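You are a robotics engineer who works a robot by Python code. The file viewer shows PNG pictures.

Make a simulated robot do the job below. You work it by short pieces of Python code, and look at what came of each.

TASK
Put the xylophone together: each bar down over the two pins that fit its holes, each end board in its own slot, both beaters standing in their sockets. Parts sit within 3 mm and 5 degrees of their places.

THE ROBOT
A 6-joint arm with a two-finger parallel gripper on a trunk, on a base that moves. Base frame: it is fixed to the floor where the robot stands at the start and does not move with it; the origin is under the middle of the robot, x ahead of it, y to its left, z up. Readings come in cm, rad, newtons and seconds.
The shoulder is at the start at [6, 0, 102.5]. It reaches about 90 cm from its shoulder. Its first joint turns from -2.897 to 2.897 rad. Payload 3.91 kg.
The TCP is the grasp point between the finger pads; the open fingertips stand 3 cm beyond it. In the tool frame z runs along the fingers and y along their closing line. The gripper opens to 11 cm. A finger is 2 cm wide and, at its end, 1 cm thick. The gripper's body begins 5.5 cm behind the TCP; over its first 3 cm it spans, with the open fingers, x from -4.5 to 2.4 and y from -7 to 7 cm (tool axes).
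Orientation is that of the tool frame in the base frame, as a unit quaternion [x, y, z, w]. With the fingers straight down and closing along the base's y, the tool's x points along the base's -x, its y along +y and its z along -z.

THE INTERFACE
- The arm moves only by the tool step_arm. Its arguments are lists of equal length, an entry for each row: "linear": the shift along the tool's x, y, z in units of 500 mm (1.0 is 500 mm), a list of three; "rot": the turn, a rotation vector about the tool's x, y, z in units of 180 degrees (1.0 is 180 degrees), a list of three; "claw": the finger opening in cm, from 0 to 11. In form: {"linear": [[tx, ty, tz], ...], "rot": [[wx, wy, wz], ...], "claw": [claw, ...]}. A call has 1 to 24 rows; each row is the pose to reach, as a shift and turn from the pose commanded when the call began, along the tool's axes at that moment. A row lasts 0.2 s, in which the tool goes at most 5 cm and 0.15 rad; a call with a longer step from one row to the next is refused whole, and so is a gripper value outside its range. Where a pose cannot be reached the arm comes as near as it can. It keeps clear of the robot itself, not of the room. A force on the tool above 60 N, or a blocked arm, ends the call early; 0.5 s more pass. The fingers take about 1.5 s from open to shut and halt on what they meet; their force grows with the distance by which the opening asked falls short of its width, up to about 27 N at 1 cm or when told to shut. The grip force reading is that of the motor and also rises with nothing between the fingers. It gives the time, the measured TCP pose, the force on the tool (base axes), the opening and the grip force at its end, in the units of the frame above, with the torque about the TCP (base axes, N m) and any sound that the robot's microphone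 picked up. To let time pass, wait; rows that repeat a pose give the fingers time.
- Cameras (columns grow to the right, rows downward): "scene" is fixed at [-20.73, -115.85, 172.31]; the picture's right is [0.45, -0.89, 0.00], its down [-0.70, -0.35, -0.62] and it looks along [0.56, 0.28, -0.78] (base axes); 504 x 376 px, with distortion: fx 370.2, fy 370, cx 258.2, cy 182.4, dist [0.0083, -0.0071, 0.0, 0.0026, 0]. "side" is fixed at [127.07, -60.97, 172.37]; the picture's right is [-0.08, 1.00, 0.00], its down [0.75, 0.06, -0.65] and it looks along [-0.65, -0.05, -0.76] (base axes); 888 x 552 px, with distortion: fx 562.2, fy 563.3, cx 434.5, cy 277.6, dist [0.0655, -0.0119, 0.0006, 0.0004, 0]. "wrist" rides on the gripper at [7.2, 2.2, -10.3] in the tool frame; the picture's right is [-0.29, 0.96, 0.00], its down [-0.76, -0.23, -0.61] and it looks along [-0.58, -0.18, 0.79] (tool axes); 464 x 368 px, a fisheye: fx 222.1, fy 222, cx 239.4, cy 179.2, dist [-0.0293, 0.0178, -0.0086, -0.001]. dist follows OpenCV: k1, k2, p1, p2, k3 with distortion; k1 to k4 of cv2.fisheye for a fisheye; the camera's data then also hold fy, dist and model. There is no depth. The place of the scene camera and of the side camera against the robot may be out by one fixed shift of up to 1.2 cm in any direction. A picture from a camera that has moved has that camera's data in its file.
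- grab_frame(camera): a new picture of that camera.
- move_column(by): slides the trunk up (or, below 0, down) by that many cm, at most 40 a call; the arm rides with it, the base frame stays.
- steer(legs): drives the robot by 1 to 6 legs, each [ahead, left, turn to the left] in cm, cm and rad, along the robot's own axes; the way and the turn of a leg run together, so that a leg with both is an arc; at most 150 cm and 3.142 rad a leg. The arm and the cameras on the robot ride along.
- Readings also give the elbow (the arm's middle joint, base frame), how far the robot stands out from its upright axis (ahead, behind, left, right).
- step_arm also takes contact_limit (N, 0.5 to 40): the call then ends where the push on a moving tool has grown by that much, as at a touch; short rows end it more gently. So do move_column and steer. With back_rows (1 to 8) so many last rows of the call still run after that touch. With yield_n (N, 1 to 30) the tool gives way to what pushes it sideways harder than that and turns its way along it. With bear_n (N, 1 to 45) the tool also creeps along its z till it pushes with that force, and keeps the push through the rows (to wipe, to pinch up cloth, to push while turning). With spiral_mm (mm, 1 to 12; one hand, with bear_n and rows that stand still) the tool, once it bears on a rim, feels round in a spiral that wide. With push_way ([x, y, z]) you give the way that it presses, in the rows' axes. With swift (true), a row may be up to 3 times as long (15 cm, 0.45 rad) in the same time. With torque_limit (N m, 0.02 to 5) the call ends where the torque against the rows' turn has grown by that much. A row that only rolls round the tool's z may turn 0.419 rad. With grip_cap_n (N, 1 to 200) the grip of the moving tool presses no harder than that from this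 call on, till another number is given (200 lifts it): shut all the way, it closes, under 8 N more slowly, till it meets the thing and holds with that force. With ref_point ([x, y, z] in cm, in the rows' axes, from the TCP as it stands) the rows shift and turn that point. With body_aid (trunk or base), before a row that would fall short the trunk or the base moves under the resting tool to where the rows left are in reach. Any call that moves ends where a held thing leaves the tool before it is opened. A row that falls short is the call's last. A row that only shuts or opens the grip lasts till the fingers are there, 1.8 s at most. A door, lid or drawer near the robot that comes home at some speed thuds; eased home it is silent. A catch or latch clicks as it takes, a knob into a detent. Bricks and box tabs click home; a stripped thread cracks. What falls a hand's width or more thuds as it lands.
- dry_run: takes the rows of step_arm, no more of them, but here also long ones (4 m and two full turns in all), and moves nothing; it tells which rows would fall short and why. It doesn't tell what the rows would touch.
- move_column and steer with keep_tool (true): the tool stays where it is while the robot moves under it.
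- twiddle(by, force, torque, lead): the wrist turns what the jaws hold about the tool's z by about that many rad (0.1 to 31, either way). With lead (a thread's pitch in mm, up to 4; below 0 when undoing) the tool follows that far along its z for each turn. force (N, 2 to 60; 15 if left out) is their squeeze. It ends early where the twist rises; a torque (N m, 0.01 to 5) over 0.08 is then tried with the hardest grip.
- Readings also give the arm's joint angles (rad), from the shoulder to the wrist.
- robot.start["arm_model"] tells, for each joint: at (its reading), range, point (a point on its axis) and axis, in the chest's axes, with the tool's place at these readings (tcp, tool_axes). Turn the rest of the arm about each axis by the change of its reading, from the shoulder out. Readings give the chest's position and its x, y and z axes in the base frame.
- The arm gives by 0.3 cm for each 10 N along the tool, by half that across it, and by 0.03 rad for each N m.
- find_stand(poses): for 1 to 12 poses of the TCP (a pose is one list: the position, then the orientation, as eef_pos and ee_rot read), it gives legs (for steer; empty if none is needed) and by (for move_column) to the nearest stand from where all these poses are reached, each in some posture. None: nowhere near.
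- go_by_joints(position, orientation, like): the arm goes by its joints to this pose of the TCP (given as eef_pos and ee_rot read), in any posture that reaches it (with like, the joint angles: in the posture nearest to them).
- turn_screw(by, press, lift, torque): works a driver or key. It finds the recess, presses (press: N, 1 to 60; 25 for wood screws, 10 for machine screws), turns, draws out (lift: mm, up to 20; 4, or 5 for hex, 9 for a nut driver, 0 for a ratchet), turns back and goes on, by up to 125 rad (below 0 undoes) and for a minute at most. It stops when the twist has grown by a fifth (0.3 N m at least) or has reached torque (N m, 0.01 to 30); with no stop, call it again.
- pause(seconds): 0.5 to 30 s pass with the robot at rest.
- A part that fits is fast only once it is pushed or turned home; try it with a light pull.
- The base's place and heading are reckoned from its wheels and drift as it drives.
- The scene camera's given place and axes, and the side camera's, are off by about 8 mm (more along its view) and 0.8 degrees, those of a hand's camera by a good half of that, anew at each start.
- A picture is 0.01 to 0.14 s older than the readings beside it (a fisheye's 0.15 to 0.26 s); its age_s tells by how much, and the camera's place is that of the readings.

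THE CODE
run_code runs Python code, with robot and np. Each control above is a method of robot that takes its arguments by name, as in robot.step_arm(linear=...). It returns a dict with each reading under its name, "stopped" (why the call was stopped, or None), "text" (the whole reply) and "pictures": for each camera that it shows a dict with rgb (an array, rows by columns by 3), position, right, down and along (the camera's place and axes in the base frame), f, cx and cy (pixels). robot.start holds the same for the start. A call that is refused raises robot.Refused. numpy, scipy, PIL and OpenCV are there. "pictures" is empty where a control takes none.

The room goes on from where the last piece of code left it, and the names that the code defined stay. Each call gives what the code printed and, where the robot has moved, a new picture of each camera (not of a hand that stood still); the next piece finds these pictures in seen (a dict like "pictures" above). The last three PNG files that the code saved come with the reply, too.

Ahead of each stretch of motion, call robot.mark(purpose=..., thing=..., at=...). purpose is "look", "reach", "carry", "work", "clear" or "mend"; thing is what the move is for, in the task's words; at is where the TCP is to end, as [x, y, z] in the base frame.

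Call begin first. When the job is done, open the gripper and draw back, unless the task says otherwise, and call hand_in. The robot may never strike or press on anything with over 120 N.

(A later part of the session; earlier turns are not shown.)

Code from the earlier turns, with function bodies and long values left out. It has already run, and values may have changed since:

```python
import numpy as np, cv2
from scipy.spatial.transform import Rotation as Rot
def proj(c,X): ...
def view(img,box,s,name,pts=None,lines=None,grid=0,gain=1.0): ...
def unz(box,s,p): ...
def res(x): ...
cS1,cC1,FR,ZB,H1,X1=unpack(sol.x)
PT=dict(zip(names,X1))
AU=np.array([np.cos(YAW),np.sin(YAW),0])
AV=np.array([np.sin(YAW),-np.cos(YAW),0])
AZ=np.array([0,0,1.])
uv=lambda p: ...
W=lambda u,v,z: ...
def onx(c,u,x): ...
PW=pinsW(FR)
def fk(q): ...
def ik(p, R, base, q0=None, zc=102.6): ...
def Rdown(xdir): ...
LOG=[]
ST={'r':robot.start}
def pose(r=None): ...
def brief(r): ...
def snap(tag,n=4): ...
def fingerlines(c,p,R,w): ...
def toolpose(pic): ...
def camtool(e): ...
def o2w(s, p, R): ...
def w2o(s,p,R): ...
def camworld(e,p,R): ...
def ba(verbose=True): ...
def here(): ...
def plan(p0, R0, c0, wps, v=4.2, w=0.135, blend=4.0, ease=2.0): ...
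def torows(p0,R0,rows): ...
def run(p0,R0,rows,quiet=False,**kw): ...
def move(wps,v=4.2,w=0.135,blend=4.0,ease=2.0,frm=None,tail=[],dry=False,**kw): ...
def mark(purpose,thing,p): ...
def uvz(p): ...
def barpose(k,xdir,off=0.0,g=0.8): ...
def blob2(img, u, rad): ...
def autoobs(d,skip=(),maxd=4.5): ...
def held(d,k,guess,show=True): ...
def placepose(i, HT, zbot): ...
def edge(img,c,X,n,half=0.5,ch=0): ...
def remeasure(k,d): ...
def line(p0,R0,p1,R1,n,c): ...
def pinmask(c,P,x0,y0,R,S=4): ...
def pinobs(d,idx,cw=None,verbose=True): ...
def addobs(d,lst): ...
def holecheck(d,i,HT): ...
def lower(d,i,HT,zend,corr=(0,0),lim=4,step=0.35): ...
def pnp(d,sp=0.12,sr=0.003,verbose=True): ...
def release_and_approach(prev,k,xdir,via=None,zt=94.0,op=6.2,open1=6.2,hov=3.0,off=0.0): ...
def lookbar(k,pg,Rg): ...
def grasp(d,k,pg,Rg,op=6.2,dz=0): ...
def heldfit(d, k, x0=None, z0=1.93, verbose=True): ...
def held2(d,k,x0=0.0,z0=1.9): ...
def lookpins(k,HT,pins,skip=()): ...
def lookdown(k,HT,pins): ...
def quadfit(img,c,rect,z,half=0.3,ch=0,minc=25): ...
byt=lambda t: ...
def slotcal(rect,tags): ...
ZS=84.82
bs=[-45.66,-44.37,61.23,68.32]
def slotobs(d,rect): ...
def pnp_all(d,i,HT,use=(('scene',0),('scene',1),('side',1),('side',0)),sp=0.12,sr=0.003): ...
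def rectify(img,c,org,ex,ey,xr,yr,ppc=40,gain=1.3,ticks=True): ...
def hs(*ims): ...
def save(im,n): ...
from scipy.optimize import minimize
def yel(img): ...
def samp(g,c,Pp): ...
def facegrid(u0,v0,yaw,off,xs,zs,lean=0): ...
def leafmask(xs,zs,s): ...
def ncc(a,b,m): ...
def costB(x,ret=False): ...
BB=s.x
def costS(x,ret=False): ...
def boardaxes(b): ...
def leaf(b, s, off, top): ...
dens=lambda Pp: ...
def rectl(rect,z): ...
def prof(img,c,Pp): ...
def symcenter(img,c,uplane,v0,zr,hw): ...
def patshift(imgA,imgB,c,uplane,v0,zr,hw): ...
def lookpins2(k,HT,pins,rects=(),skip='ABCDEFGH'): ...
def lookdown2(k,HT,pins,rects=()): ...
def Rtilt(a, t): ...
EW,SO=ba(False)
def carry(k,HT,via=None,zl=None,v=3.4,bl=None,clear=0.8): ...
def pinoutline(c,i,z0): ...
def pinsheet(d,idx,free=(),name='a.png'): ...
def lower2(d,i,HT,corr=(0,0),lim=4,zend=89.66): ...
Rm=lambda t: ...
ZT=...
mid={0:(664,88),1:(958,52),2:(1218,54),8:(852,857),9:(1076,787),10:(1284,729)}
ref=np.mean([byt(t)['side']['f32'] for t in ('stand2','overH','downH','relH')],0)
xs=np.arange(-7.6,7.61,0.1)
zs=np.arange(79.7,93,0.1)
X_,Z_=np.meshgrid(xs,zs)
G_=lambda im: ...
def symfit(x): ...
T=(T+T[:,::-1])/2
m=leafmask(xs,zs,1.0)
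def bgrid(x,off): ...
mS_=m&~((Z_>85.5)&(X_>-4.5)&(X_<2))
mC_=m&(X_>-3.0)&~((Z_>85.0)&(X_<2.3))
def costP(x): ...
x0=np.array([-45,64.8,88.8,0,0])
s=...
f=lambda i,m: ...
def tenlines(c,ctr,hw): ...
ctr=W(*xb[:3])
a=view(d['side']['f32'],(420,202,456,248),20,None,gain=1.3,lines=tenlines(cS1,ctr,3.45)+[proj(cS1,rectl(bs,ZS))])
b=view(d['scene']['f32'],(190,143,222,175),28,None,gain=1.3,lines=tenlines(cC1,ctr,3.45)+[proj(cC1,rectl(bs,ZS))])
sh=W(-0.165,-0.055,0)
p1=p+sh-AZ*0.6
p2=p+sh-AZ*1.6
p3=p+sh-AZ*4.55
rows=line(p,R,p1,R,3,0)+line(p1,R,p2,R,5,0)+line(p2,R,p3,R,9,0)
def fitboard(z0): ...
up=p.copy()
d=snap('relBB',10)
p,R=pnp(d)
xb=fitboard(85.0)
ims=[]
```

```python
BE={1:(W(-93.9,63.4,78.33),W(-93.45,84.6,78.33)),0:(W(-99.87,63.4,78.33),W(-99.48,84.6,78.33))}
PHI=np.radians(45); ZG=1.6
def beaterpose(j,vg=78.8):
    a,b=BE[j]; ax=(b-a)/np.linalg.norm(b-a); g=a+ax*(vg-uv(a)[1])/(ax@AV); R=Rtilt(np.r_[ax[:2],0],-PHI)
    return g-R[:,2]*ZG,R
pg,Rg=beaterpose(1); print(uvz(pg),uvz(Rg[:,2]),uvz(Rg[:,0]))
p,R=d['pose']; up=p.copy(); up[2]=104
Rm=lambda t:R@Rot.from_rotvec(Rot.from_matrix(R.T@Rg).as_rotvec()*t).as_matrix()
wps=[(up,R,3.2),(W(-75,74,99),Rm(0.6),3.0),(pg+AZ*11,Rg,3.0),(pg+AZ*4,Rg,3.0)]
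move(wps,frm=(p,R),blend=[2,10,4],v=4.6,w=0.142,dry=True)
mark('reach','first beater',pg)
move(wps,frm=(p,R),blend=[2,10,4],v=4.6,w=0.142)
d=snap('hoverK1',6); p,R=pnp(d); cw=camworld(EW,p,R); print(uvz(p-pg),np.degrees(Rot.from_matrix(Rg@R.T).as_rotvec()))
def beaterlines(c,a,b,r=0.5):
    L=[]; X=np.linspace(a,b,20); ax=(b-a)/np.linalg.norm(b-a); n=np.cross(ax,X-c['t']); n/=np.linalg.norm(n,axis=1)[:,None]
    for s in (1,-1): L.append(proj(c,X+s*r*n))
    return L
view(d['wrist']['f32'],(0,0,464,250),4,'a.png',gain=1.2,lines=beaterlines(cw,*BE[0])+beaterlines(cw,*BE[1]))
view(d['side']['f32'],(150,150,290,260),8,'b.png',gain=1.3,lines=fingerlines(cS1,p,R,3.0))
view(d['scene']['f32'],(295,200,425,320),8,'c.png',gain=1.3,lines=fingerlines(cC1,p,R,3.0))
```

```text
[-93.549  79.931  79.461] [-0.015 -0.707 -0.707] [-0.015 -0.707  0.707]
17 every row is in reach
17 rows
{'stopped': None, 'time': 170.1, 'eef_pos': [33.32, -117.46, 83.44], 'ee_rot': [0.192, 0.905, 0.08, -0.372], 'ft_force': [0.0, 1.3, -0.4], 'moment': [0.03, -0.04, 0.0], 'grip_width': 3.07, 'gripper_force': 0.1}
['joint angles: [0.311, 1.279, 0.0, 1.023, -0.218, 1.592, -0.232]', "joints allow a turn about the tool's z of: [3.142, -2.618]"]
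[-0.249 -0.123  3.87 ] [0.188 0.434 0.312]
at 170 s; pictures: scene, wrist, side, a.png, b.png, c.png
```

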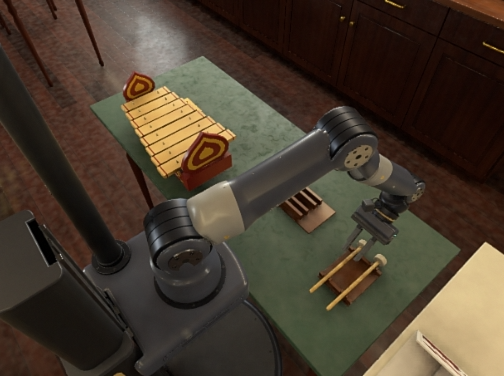

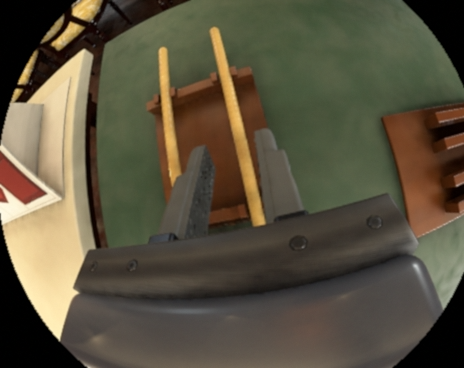

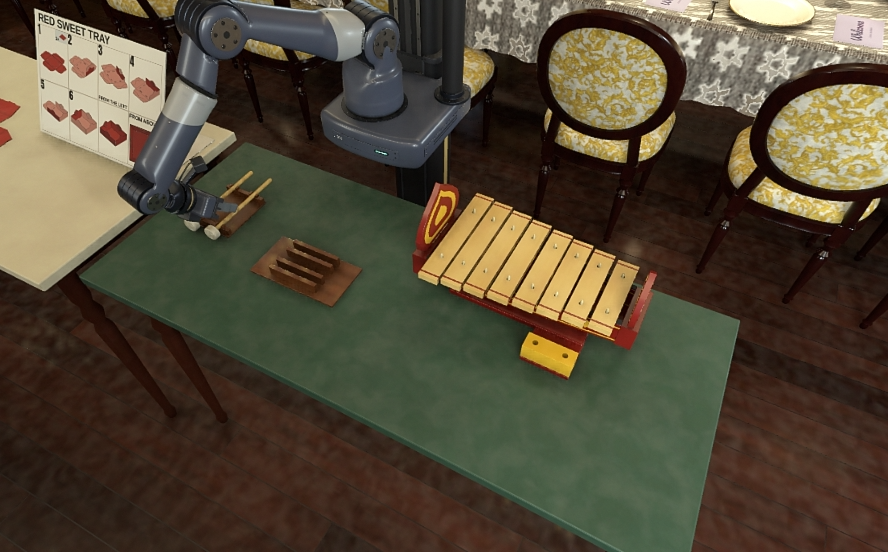

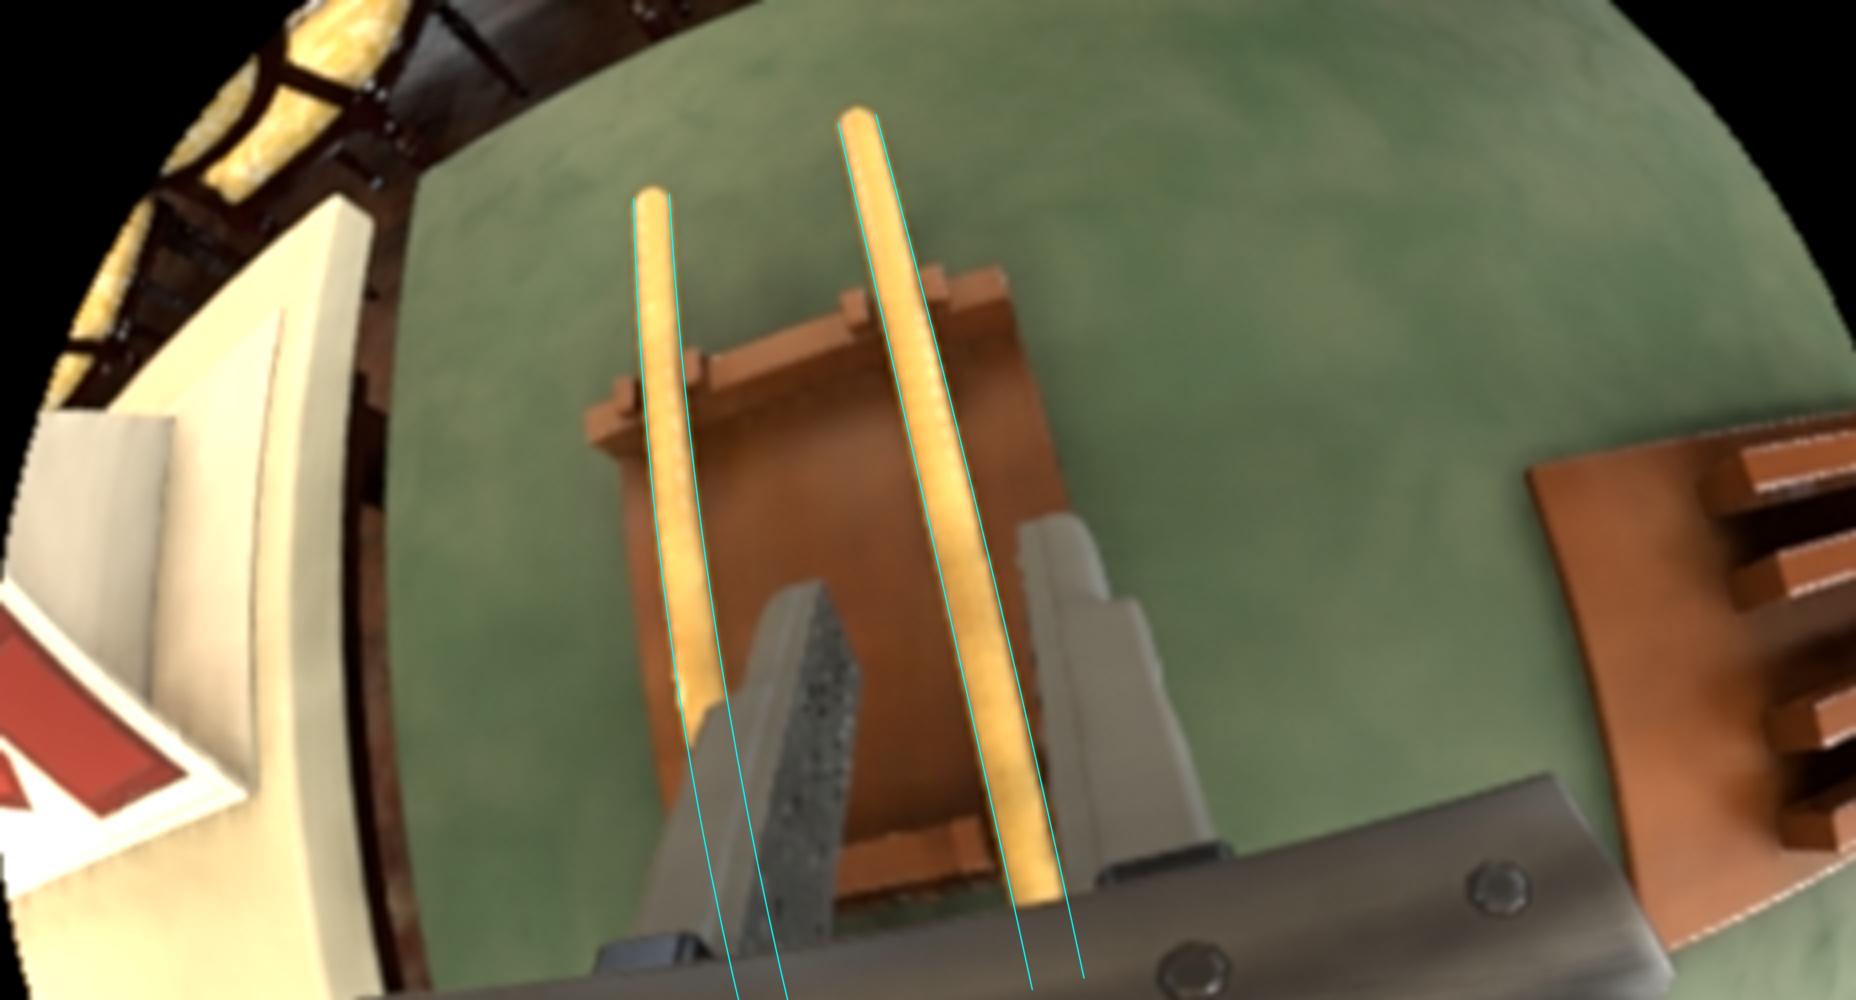

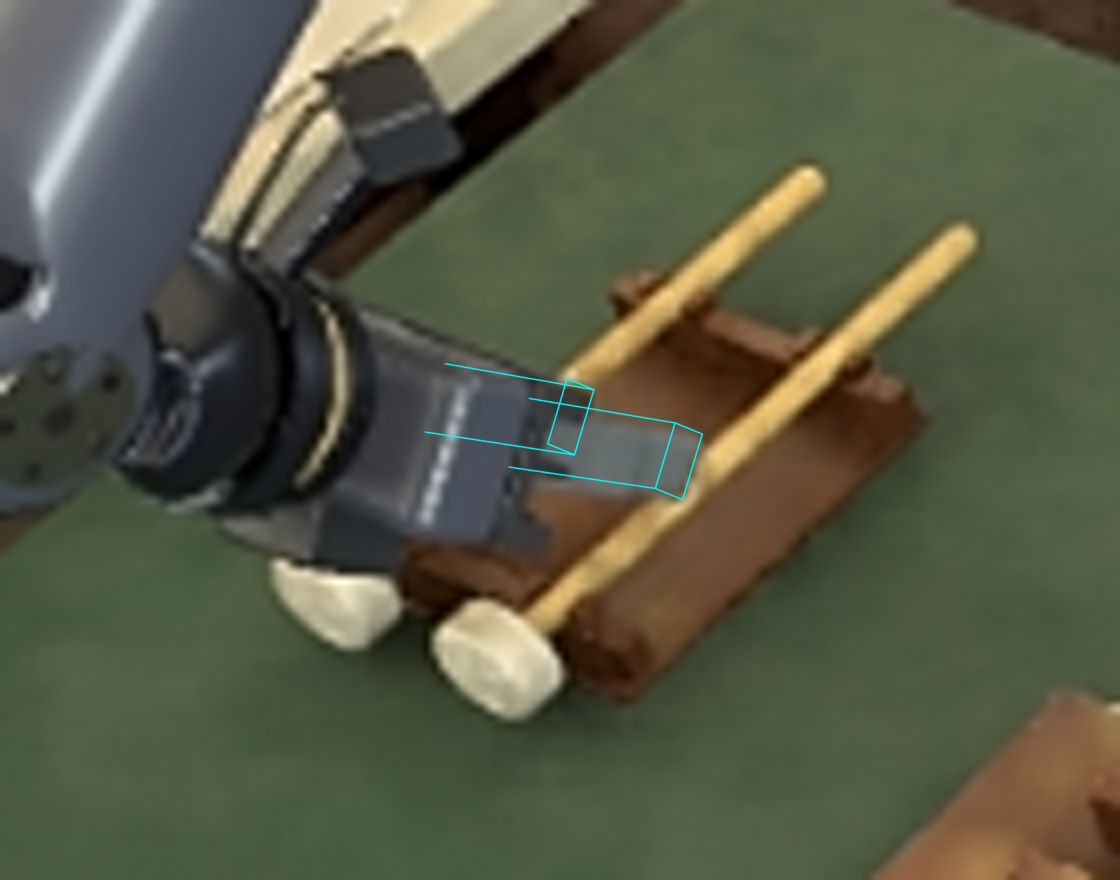

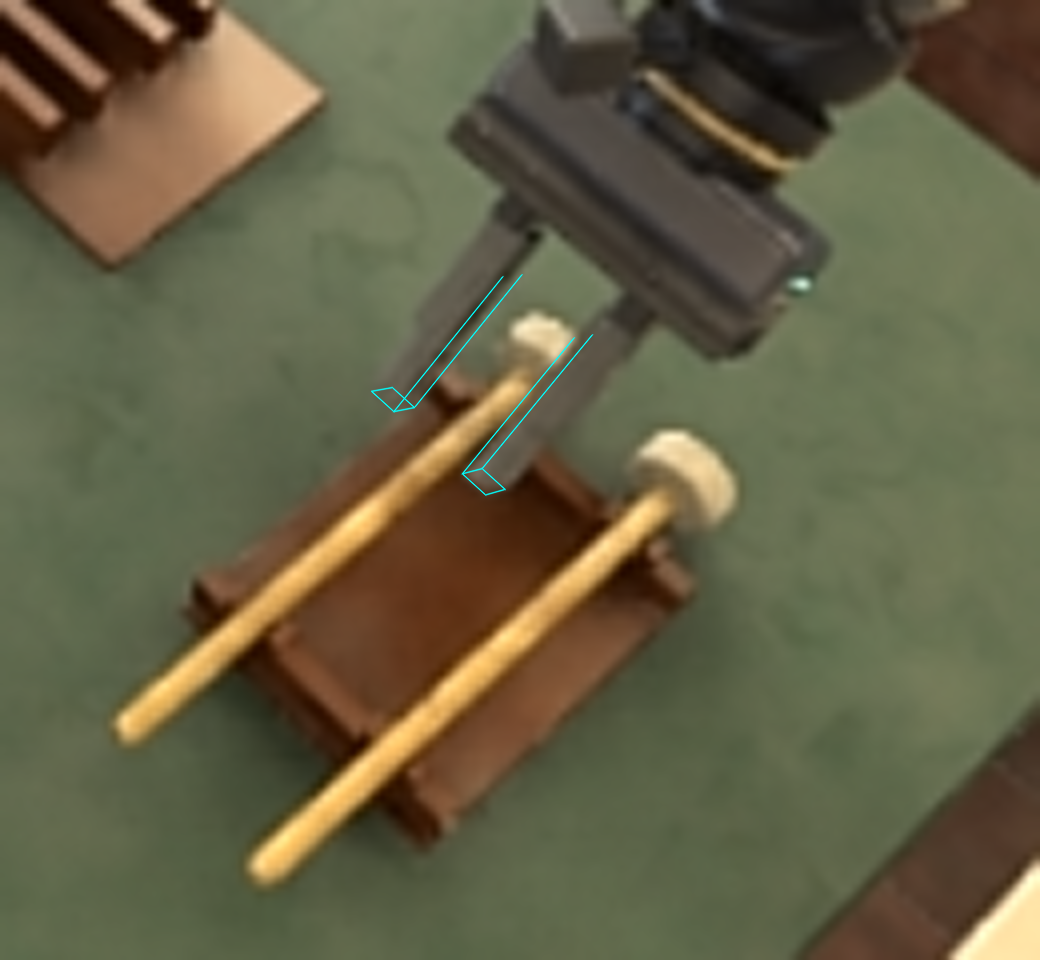

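```python
def gripbeater(d,pg,Rg,tag):
    p,R=d['pose']
    rows=line(p,R,pg+AZ*1.5,Rg,3,3.0)+line(pg+AZ*1.5,Rg,pg,Rg,4,3.0)
    r=run(p,R,rows,contact_limit=4)
    if r['stopped']: return snap(tag+'_stop')
    r=run(pg,Rg,[(pg,Rg,0)])
    d=snap(tag,6); p,R=pnp(d); print(uvz(p-pg),np.degrees(Rot.from_matrix(Rg@R.T).as_rotvec())); return d
d=gripbeater(d,pg,Rg,'gripK1'); p,R=pnp(d); cw=camworld(EW,p,R)
view(d['wrist']['f32'],(100,0,350,250),4,'a.png',gain=1.2,lines=beaterlines(cw,*BE[0])+beaterlines(cw,*BE[1]))
view(d['side']['f32'],(150,150,290,260),8,'b.png',gain=1.3)
view(d['scene']['f32'],(295,200,425,320),8,'c.png',gain=1.3)
```

```text
7 rows
{'stopped': None, 'time': 172.3, 'eef_pos': [33.51, -117.41, 79.77], 'ee_rot': [0.187, 0.903, 0.08, -0.378], 'ft_force': [0.5, 1.0, -0.3], 'moment': [0.01, 0.0, -0.02], 'grip_width': 3.07, 'gripper_force': 0.1}
['joint angles: [0.302, 1.372, 0.0, 0.963, -0.22, 1.573, -0.227]', "joints allow a turn about the tool's z of: [3.142, -2.793]"]
1 rows
{'stopped': None, 'time': 173.1, 'eef_pos': [33.55, -117.37, 79.81], 'ee_rot': [0.186, 0.903, 0.079, -0.378], 'ft_force': [-0.3, -0.6, 0.1], 'moment': [0.01, 0.01, 0.0], 'grip_width': 0.82, 'gripper_force': 27.2}
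['mean force: [0.08, -0.31, 0.26]', 'joint angles: [0.302, 1.372, 0.0, 0.963, -0.22, 1.574, -0.227]', "joints allow a turn about the tool's z of: [3.142, -2.793]"]
[0.2   0.031 0.215] [-0.438 -0.301 -0.185]
at 173 s; pictures: scene, wrist, side, a.png, b.png, c.png
```

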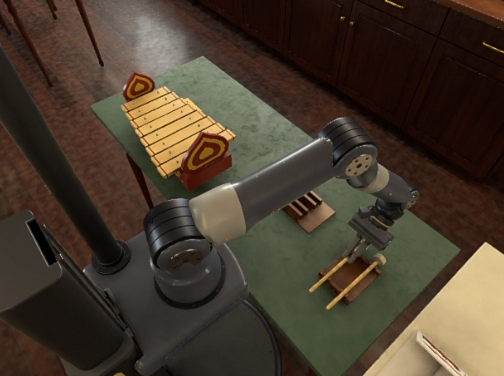

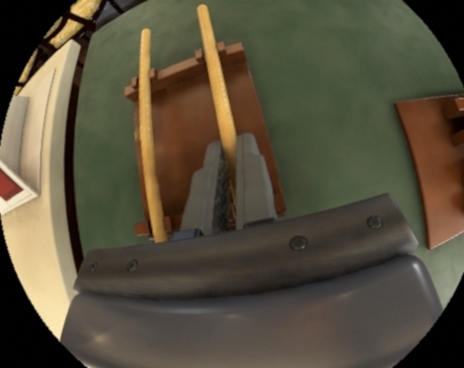

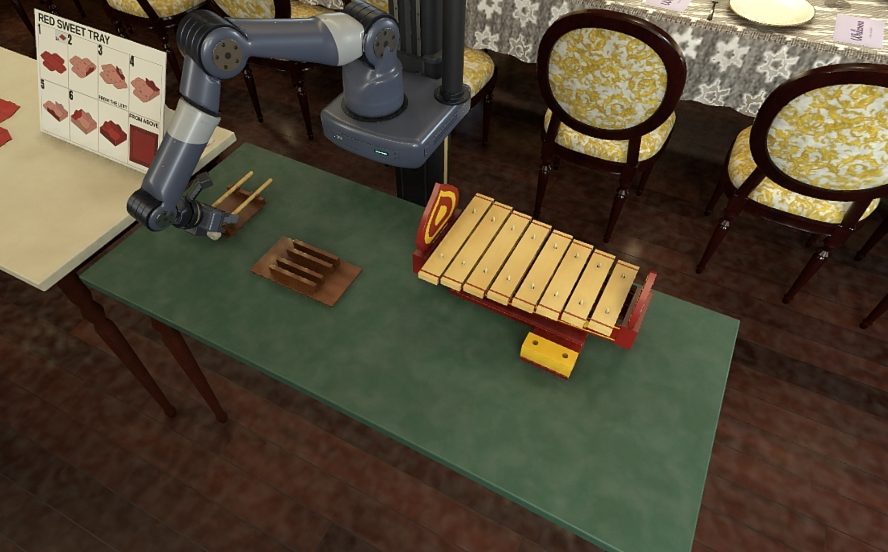

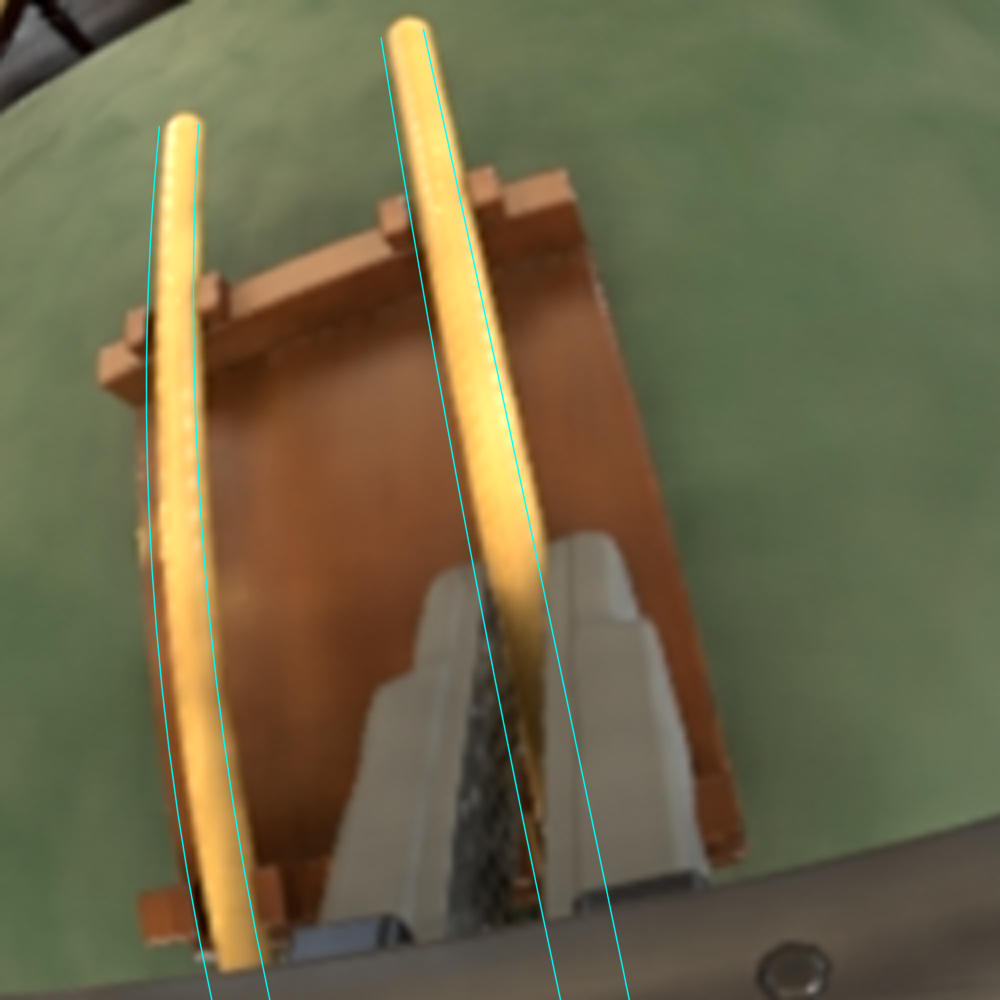

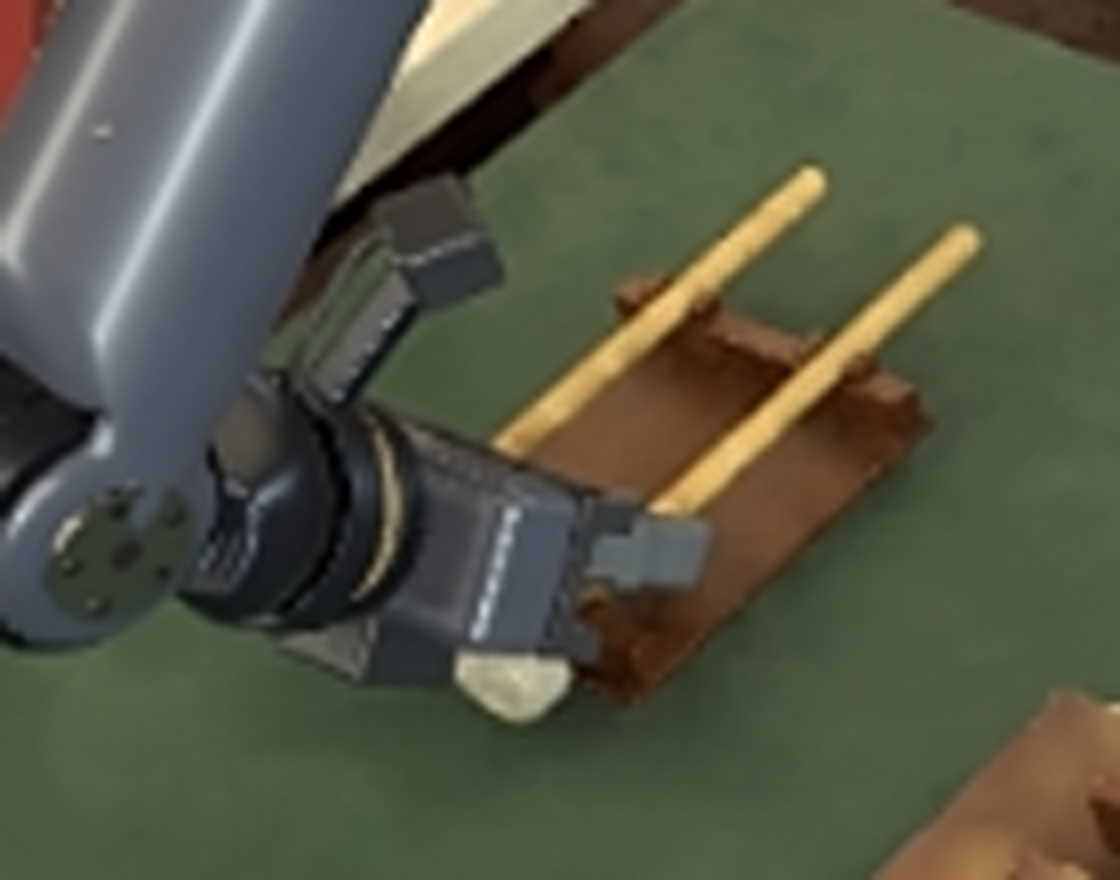

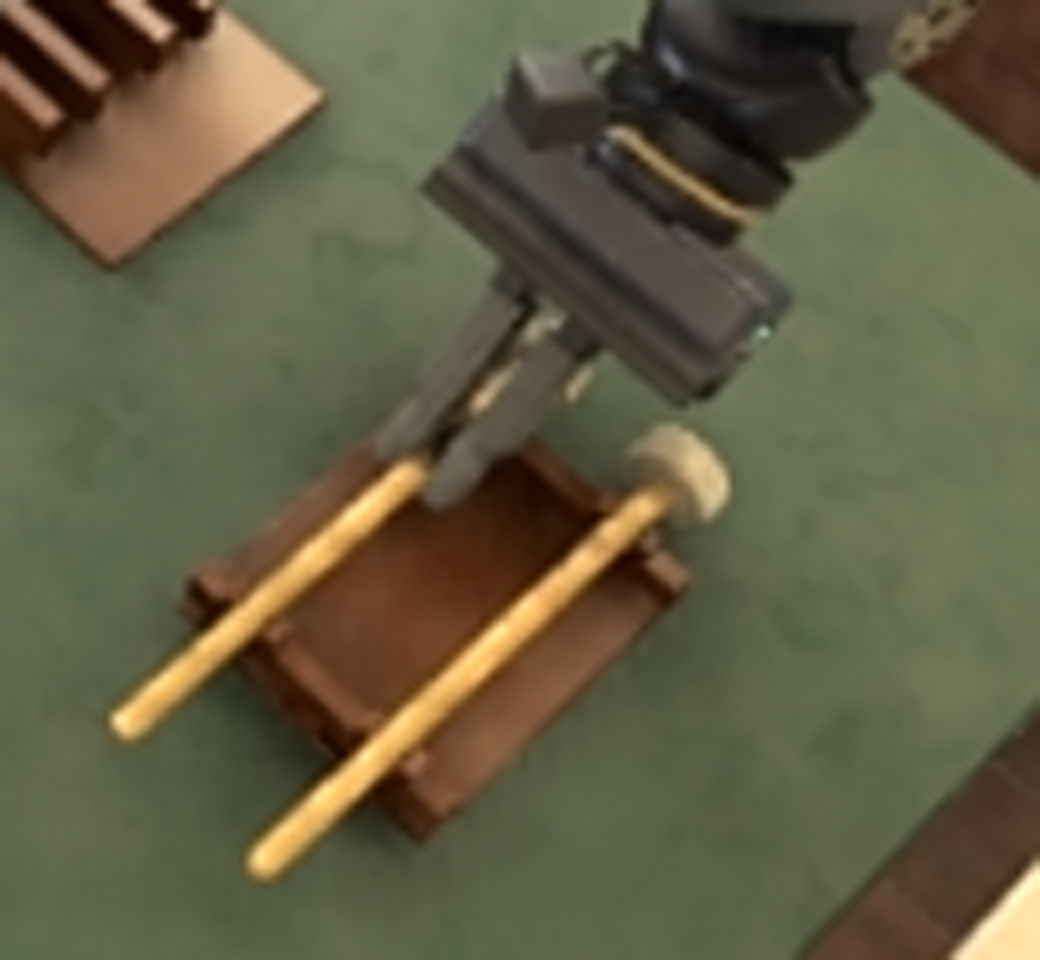

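```python
d=LOG[-1]; print(d['tag'],uvz(d['pose'][0]),PHI,ZG)
print({k:uvz(PT[k]).round(2) if hasattr(uvz(PT[k]),'round') else uvz(PT[k]) for k in PT})
save(view(d['side']['f32'],(0,0,888,552),1.3,None),'a.png')
save(view(d['scene']['f32'],(0,0,504,376),2,None),'b.png')
save(view(d['wrist']['f32'],(0,0,464,368),2,None),'c.png')
```

```text
gripK1 [-93.349  79.962  79.676] 0.7853981633974483 1.6
{'sock0': array([-16.41,  78.3 ,  80.43]), 'sock1': array([-10.41,  78.32,  80.45]), 'bs0': array([-45.61,  61.28,  84.86]), 'bs1': array([-44.46,  61.29,  84.89]), 'bs2': array([-44.43,  68.34,  84.77]), 'bs3': array([-45.6 ,  68.31,  84.84]), 'ss0': array([-2.41, 62.27, 84.89]), 'ss1': array([-1.22, 62.3 , 84.93]), 'ss2': array([-1.11, 67.33, 84.78]), 'ss3': array([-2.37, 67.34, 84.82]), 'e0': array([-46.67,  56.32,  84.78]), 'e1': array([-46.59,  73.13,  84.82]), 'e1b': array([-46.63,  73.13,  79.13]), 'e2': array([-0.2 , 59.36, 84.78]), 'e3': array([-0.22, 70.14, 84.83]), 'y0': array([-18.37,  76.47,  80.44]), 'y1': array([-8.35, 76.37, 80.33]), 'y2': array([-18.37,  80.26,  80.64]), 'led': array([  8.07,  47.28, 112.77]), 'bledg': array([-22.54,  -9.77,  25.54]), 'apexB': array([-69.15,  79.05,  92.97]), 'apexS': array([-69.08,  84.98,  89.93]), 'rk0': array([-79.89,  88.09,  76.34]), 'rk1': array([-58.36,  75.87,  76.26]), 'tip0': array([-99.84,  63.87,  78.33]), 'tip1': array([-93.86,  63.68,  78.3 ]), 'head0': array([-99.48,  84.67,  78.36]), 'head1': array([-93.44,  84.56,  78.34]), 'tc0': array([17.28, 49.75, 75.49]), 'tc1': array([-111.33,  106.73,   75.77])}
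at 173 s; pictures: a.png, b.png, c.png
```

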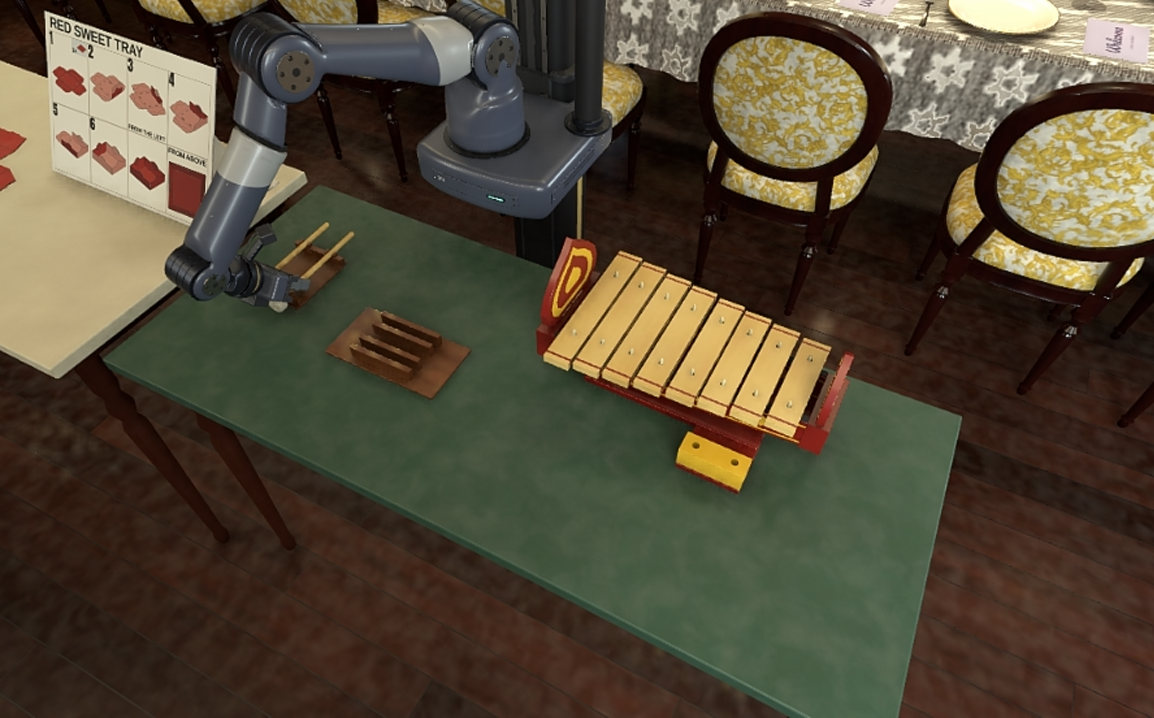

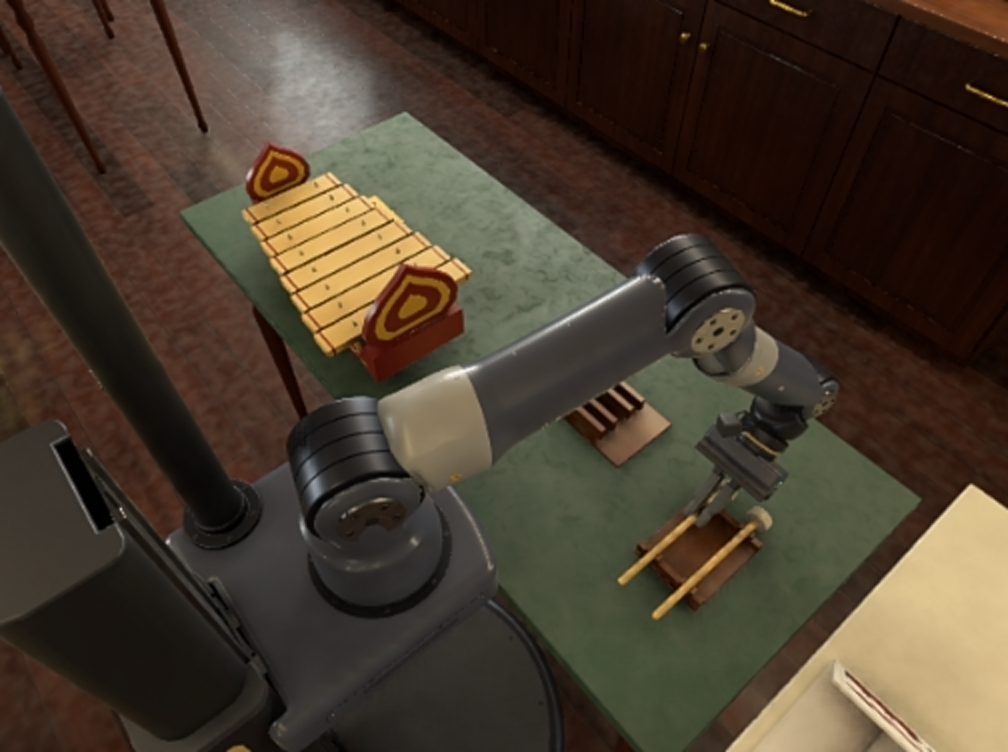

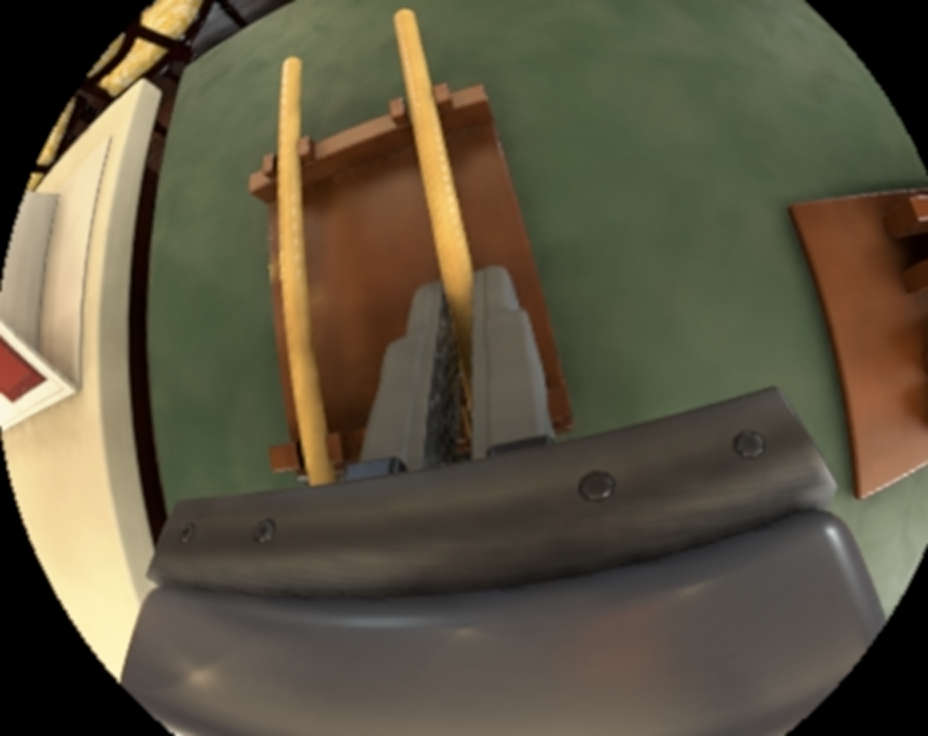

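```python
d=LOG[-1]; p,R=d['pose']
mark('carry','beater',W(-11.4,77.7,93.8))
rows=[(p+AZ*h,R,0) for h in (0.2,0.6,1.2,2.0,3.0,4.0)]
r=run(p,R,rows)
d=snap('liftK1',6); p1,R1=pnp(d); print(uvz(p1))
A=view(d['side']['f32'],(150,140,320,260),5,None); B=view(d['scene']['f32'],(290,200,420,320),5,None)
save(hs(A,B),'a.png'); save(view(d['wrist']['f32'],(0,0,464,368),2,None),'c.png')
```

```text
6 rows
{'stopped': None, 'time': 174.7, 'eef_pos': [33.65, -117.32, 83.7], 'ee_rot': [0.186, 0.903, 0.079, -0.378], 'ft_force': [-0.3, 0.1, 0.0], 'moment': [-0.01, 0.0, -0.01], 'grip_width': 0.81, 'gripper_force': 27.2}
['joint angles: [0.302, 1.285, 0.0, 1.012, -0.22, 1.613, -0.236]', "joints allow a turn about the tool's z of: [3.142, -2.618]"]
[-93.236  79.905  83.549]
at 175 s; pictures: scene, wrist, side, a.png, c.png
```

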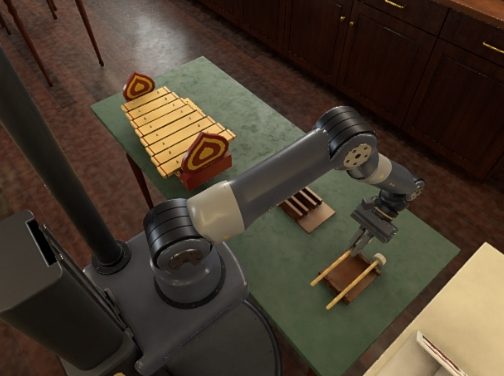

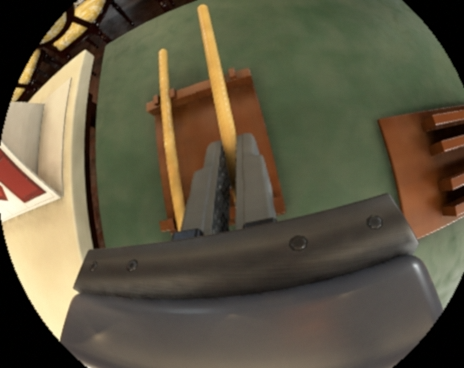

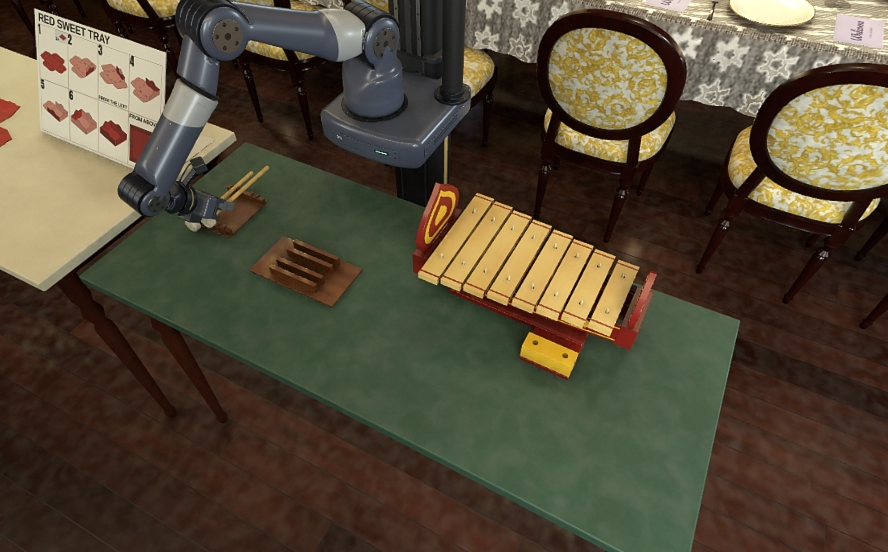

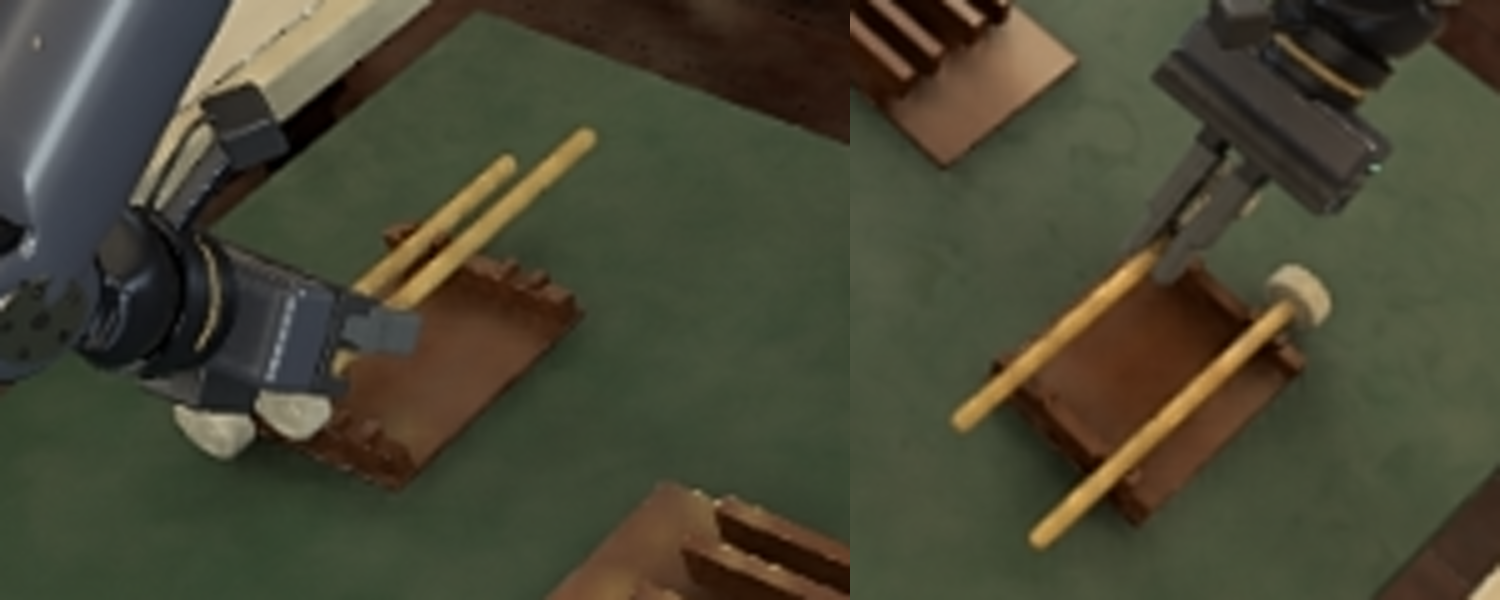

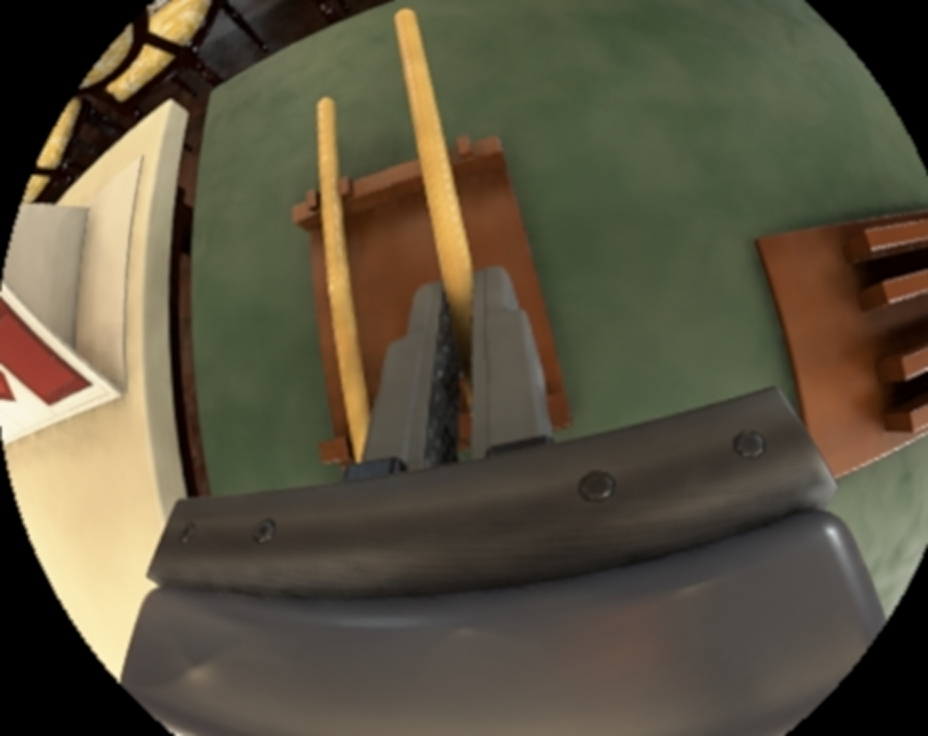

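```python
p1,R1=d['pose']
ax=np.array([0.7071,0,0.7071]); 
G=np.array([0,0,1.8]); tip=G+ax*15.6
cw=camworld(EW,p1,R1)
Tw=p1+R1@tip; Gw=p1+R1@G
ims=[]
for c,k,s in ((cS1,'side',14),(cC1,'scene',14),(cw,'wrist',14)):
    u=proj(c,Tw)[0]; print(k,u)
    y0=max(0,int(u[1])-14); box=(int(u[0])-16,y0,int(u[0])+17,y0+30)
    ims.append(view(d[k]['f32'],box,s,None,pts=[u],lines=beaterlines(c,Gw,Tw,0.48),grid=5))
save(hs(*ims),'a.png')
```

```text
side [268.099 165.315]
scene [310.023 284.722]
wrist [200.548   4.125]
at 175 s; pictures: a.png
```

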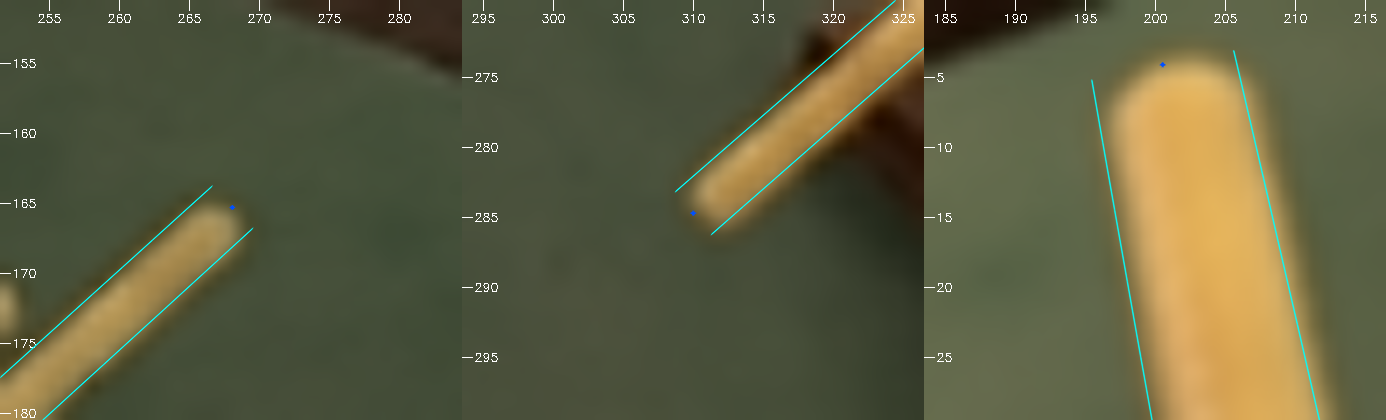

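```python
TIP=G+ax*15.45+np.array([0,0.08,0])
def sockpose(k,h,tipt):
    S=PT[k]; a=S-W(-76,39.5,S[2]); a[2]=0; R=Rtilt(a,np.pi/4)
    return S+AZ*h-R@tipt,R
ph,Rh=sockpose('sock1',1.2,TIP); print(uvz(ph))
def dirang(deg): return AV*np.cos(np.radians(deg))+AU*np.sin(np.radians(deg))
wps=[(W(-91,80.5,91),Rtilt(dirang(0),np.radians(-38)),0),
     (W(-58,84,107.5),Rtilt(dirang(25),np.radians(5)),0),
     (W(-18,79,106),Rtilt(dirang(57),np.radians(42)),0),
     (ph+AZ*3.5,Rh,0),(ph,Rh,0)]
rows=move(wps,frm=(p1,R1),v=4.6,w=0.14,blend=[5,16,8,2],dry=True)
q=np.array(ST['r']['joint_angles']) if 'joint_angles' in ST['r'] else None
print([k for k in ST['r'].keys()])
for a in rows[::2]+[rows[-1]]:
    q,e=ik(a[0],a[1],(-76,33.5),q0=q,zc=109.6)
    print(uvz(a[0]).round(1),'tip',uvz(a[0]+a[1]@TIP).round(1),'cam',uvz(a[0]+a[1]@np.array([7.2,2.2,-10.3])).round(1),q.round(2),round(e,2))
```

```text
[-11.543  77.742  98.37 ]
23 every row is in reach
['stopped', 'text', 'time', 'eef_pos', 'ee_rot', 'ft_force', 'moment', 'grip_width', 'gripper_force', 'joint angles', 'elbow', "joints allow a turn about the tool's z of", 'trunk travel left (down, up)', 'robot x, y, heading', 'stands out', 'chest position', 'chest axes', 'pictures']
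[-92.9  80.   84.6] tip [-93.2  63.3  83.2] cam [-90.7  82.   97. ] [ 0.29  1.27  0.    1.02 -0.22  1.61 -0.24] 0.0
[-89.3  80.7  91.4] tip [-89.6  64.3  87.6] cam [-87.2  80.9 104. ] [ 0.24  1.04  0.    1.18 -0.15  1.54 -0.22] 0.0
[-81.5  81.5  95.8] tip [-83.1  66.2  89. ] cam [-80.   79.3 108.2] [ 0.1   0.85  0.    1.33 -0.07  1.41 -0.2 ] 0.0
[-73.4  82.4  99.8] tip [-76.2  68.8  90.4] cam [-72.8  77.8 111.7] [-0.06  0.7   0.    1.41 -0.01  1.3  -0.17] 0.0
[-65.2  83.  103.4] tip [-68.7  71.6  91.6] cam [-65.7  76.5 114.3] [-0.23  0.6   0.    1.44  0.03  1.2  -0.13] 0.0
[-56.5  83.1 105.8] tip [-60.3  74.1  92.1] cam [-58.5  75.  115.5] [-0.4   0.55  0.    1.43  0.05  1.08 -0.08] 0.0
[-47.6  82.6 106.9] tip [-51.1  76.   91.9] cam [-51.3  73.6 115.1] [-0.57  0.55  0.    1.4   0.05  0.93 -0.04] 0.0
[-38.7  81.6 106.8] tip [-41.4  77.2  90.8] cam [-44.1  72.3 113.6] [-0.71  0.61  0.    1.35  0.06  0.78 -0.02] 0.0
[-29.7  80.5 106.4] tip [-31.3  78.1  89.9] cam [-36.9  71.2 111.6] [-0.84  0.7   0.    1.25  0.05  0.64 -0.02] 0.0
[-20.8  79.3 105.8] tip [-21.   78.8  89.1] cam [-29.4  70.6 109.3] [-0.94  0.83  0.    1.1   0.04  0.52 -0.04] 0.0
[-12.7  78.  102.5] tip [-11.7  78.5  85.8] cam [-22.1  69.7 104.8] [-1.02  1.01  0.    0.91  0.01  0.44 -0.01] 0.0
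[-11.5  77.7  98.4] tip [-10.4  78.3  81.6] cam [-21.1  69.5 100.6] [-1.03  1.09  0.    0.89  0.    0.37 -0.01] 0.0
[-11.5  77.7  98.4] tip [-10.4  78.3  81.6] cam [-21.1  69.5 100.6] [-1.03  1.09  0.    0.89  0.    0.37 -0.01] 0.0
at 175 s; pictures: scene, wrist, side
```

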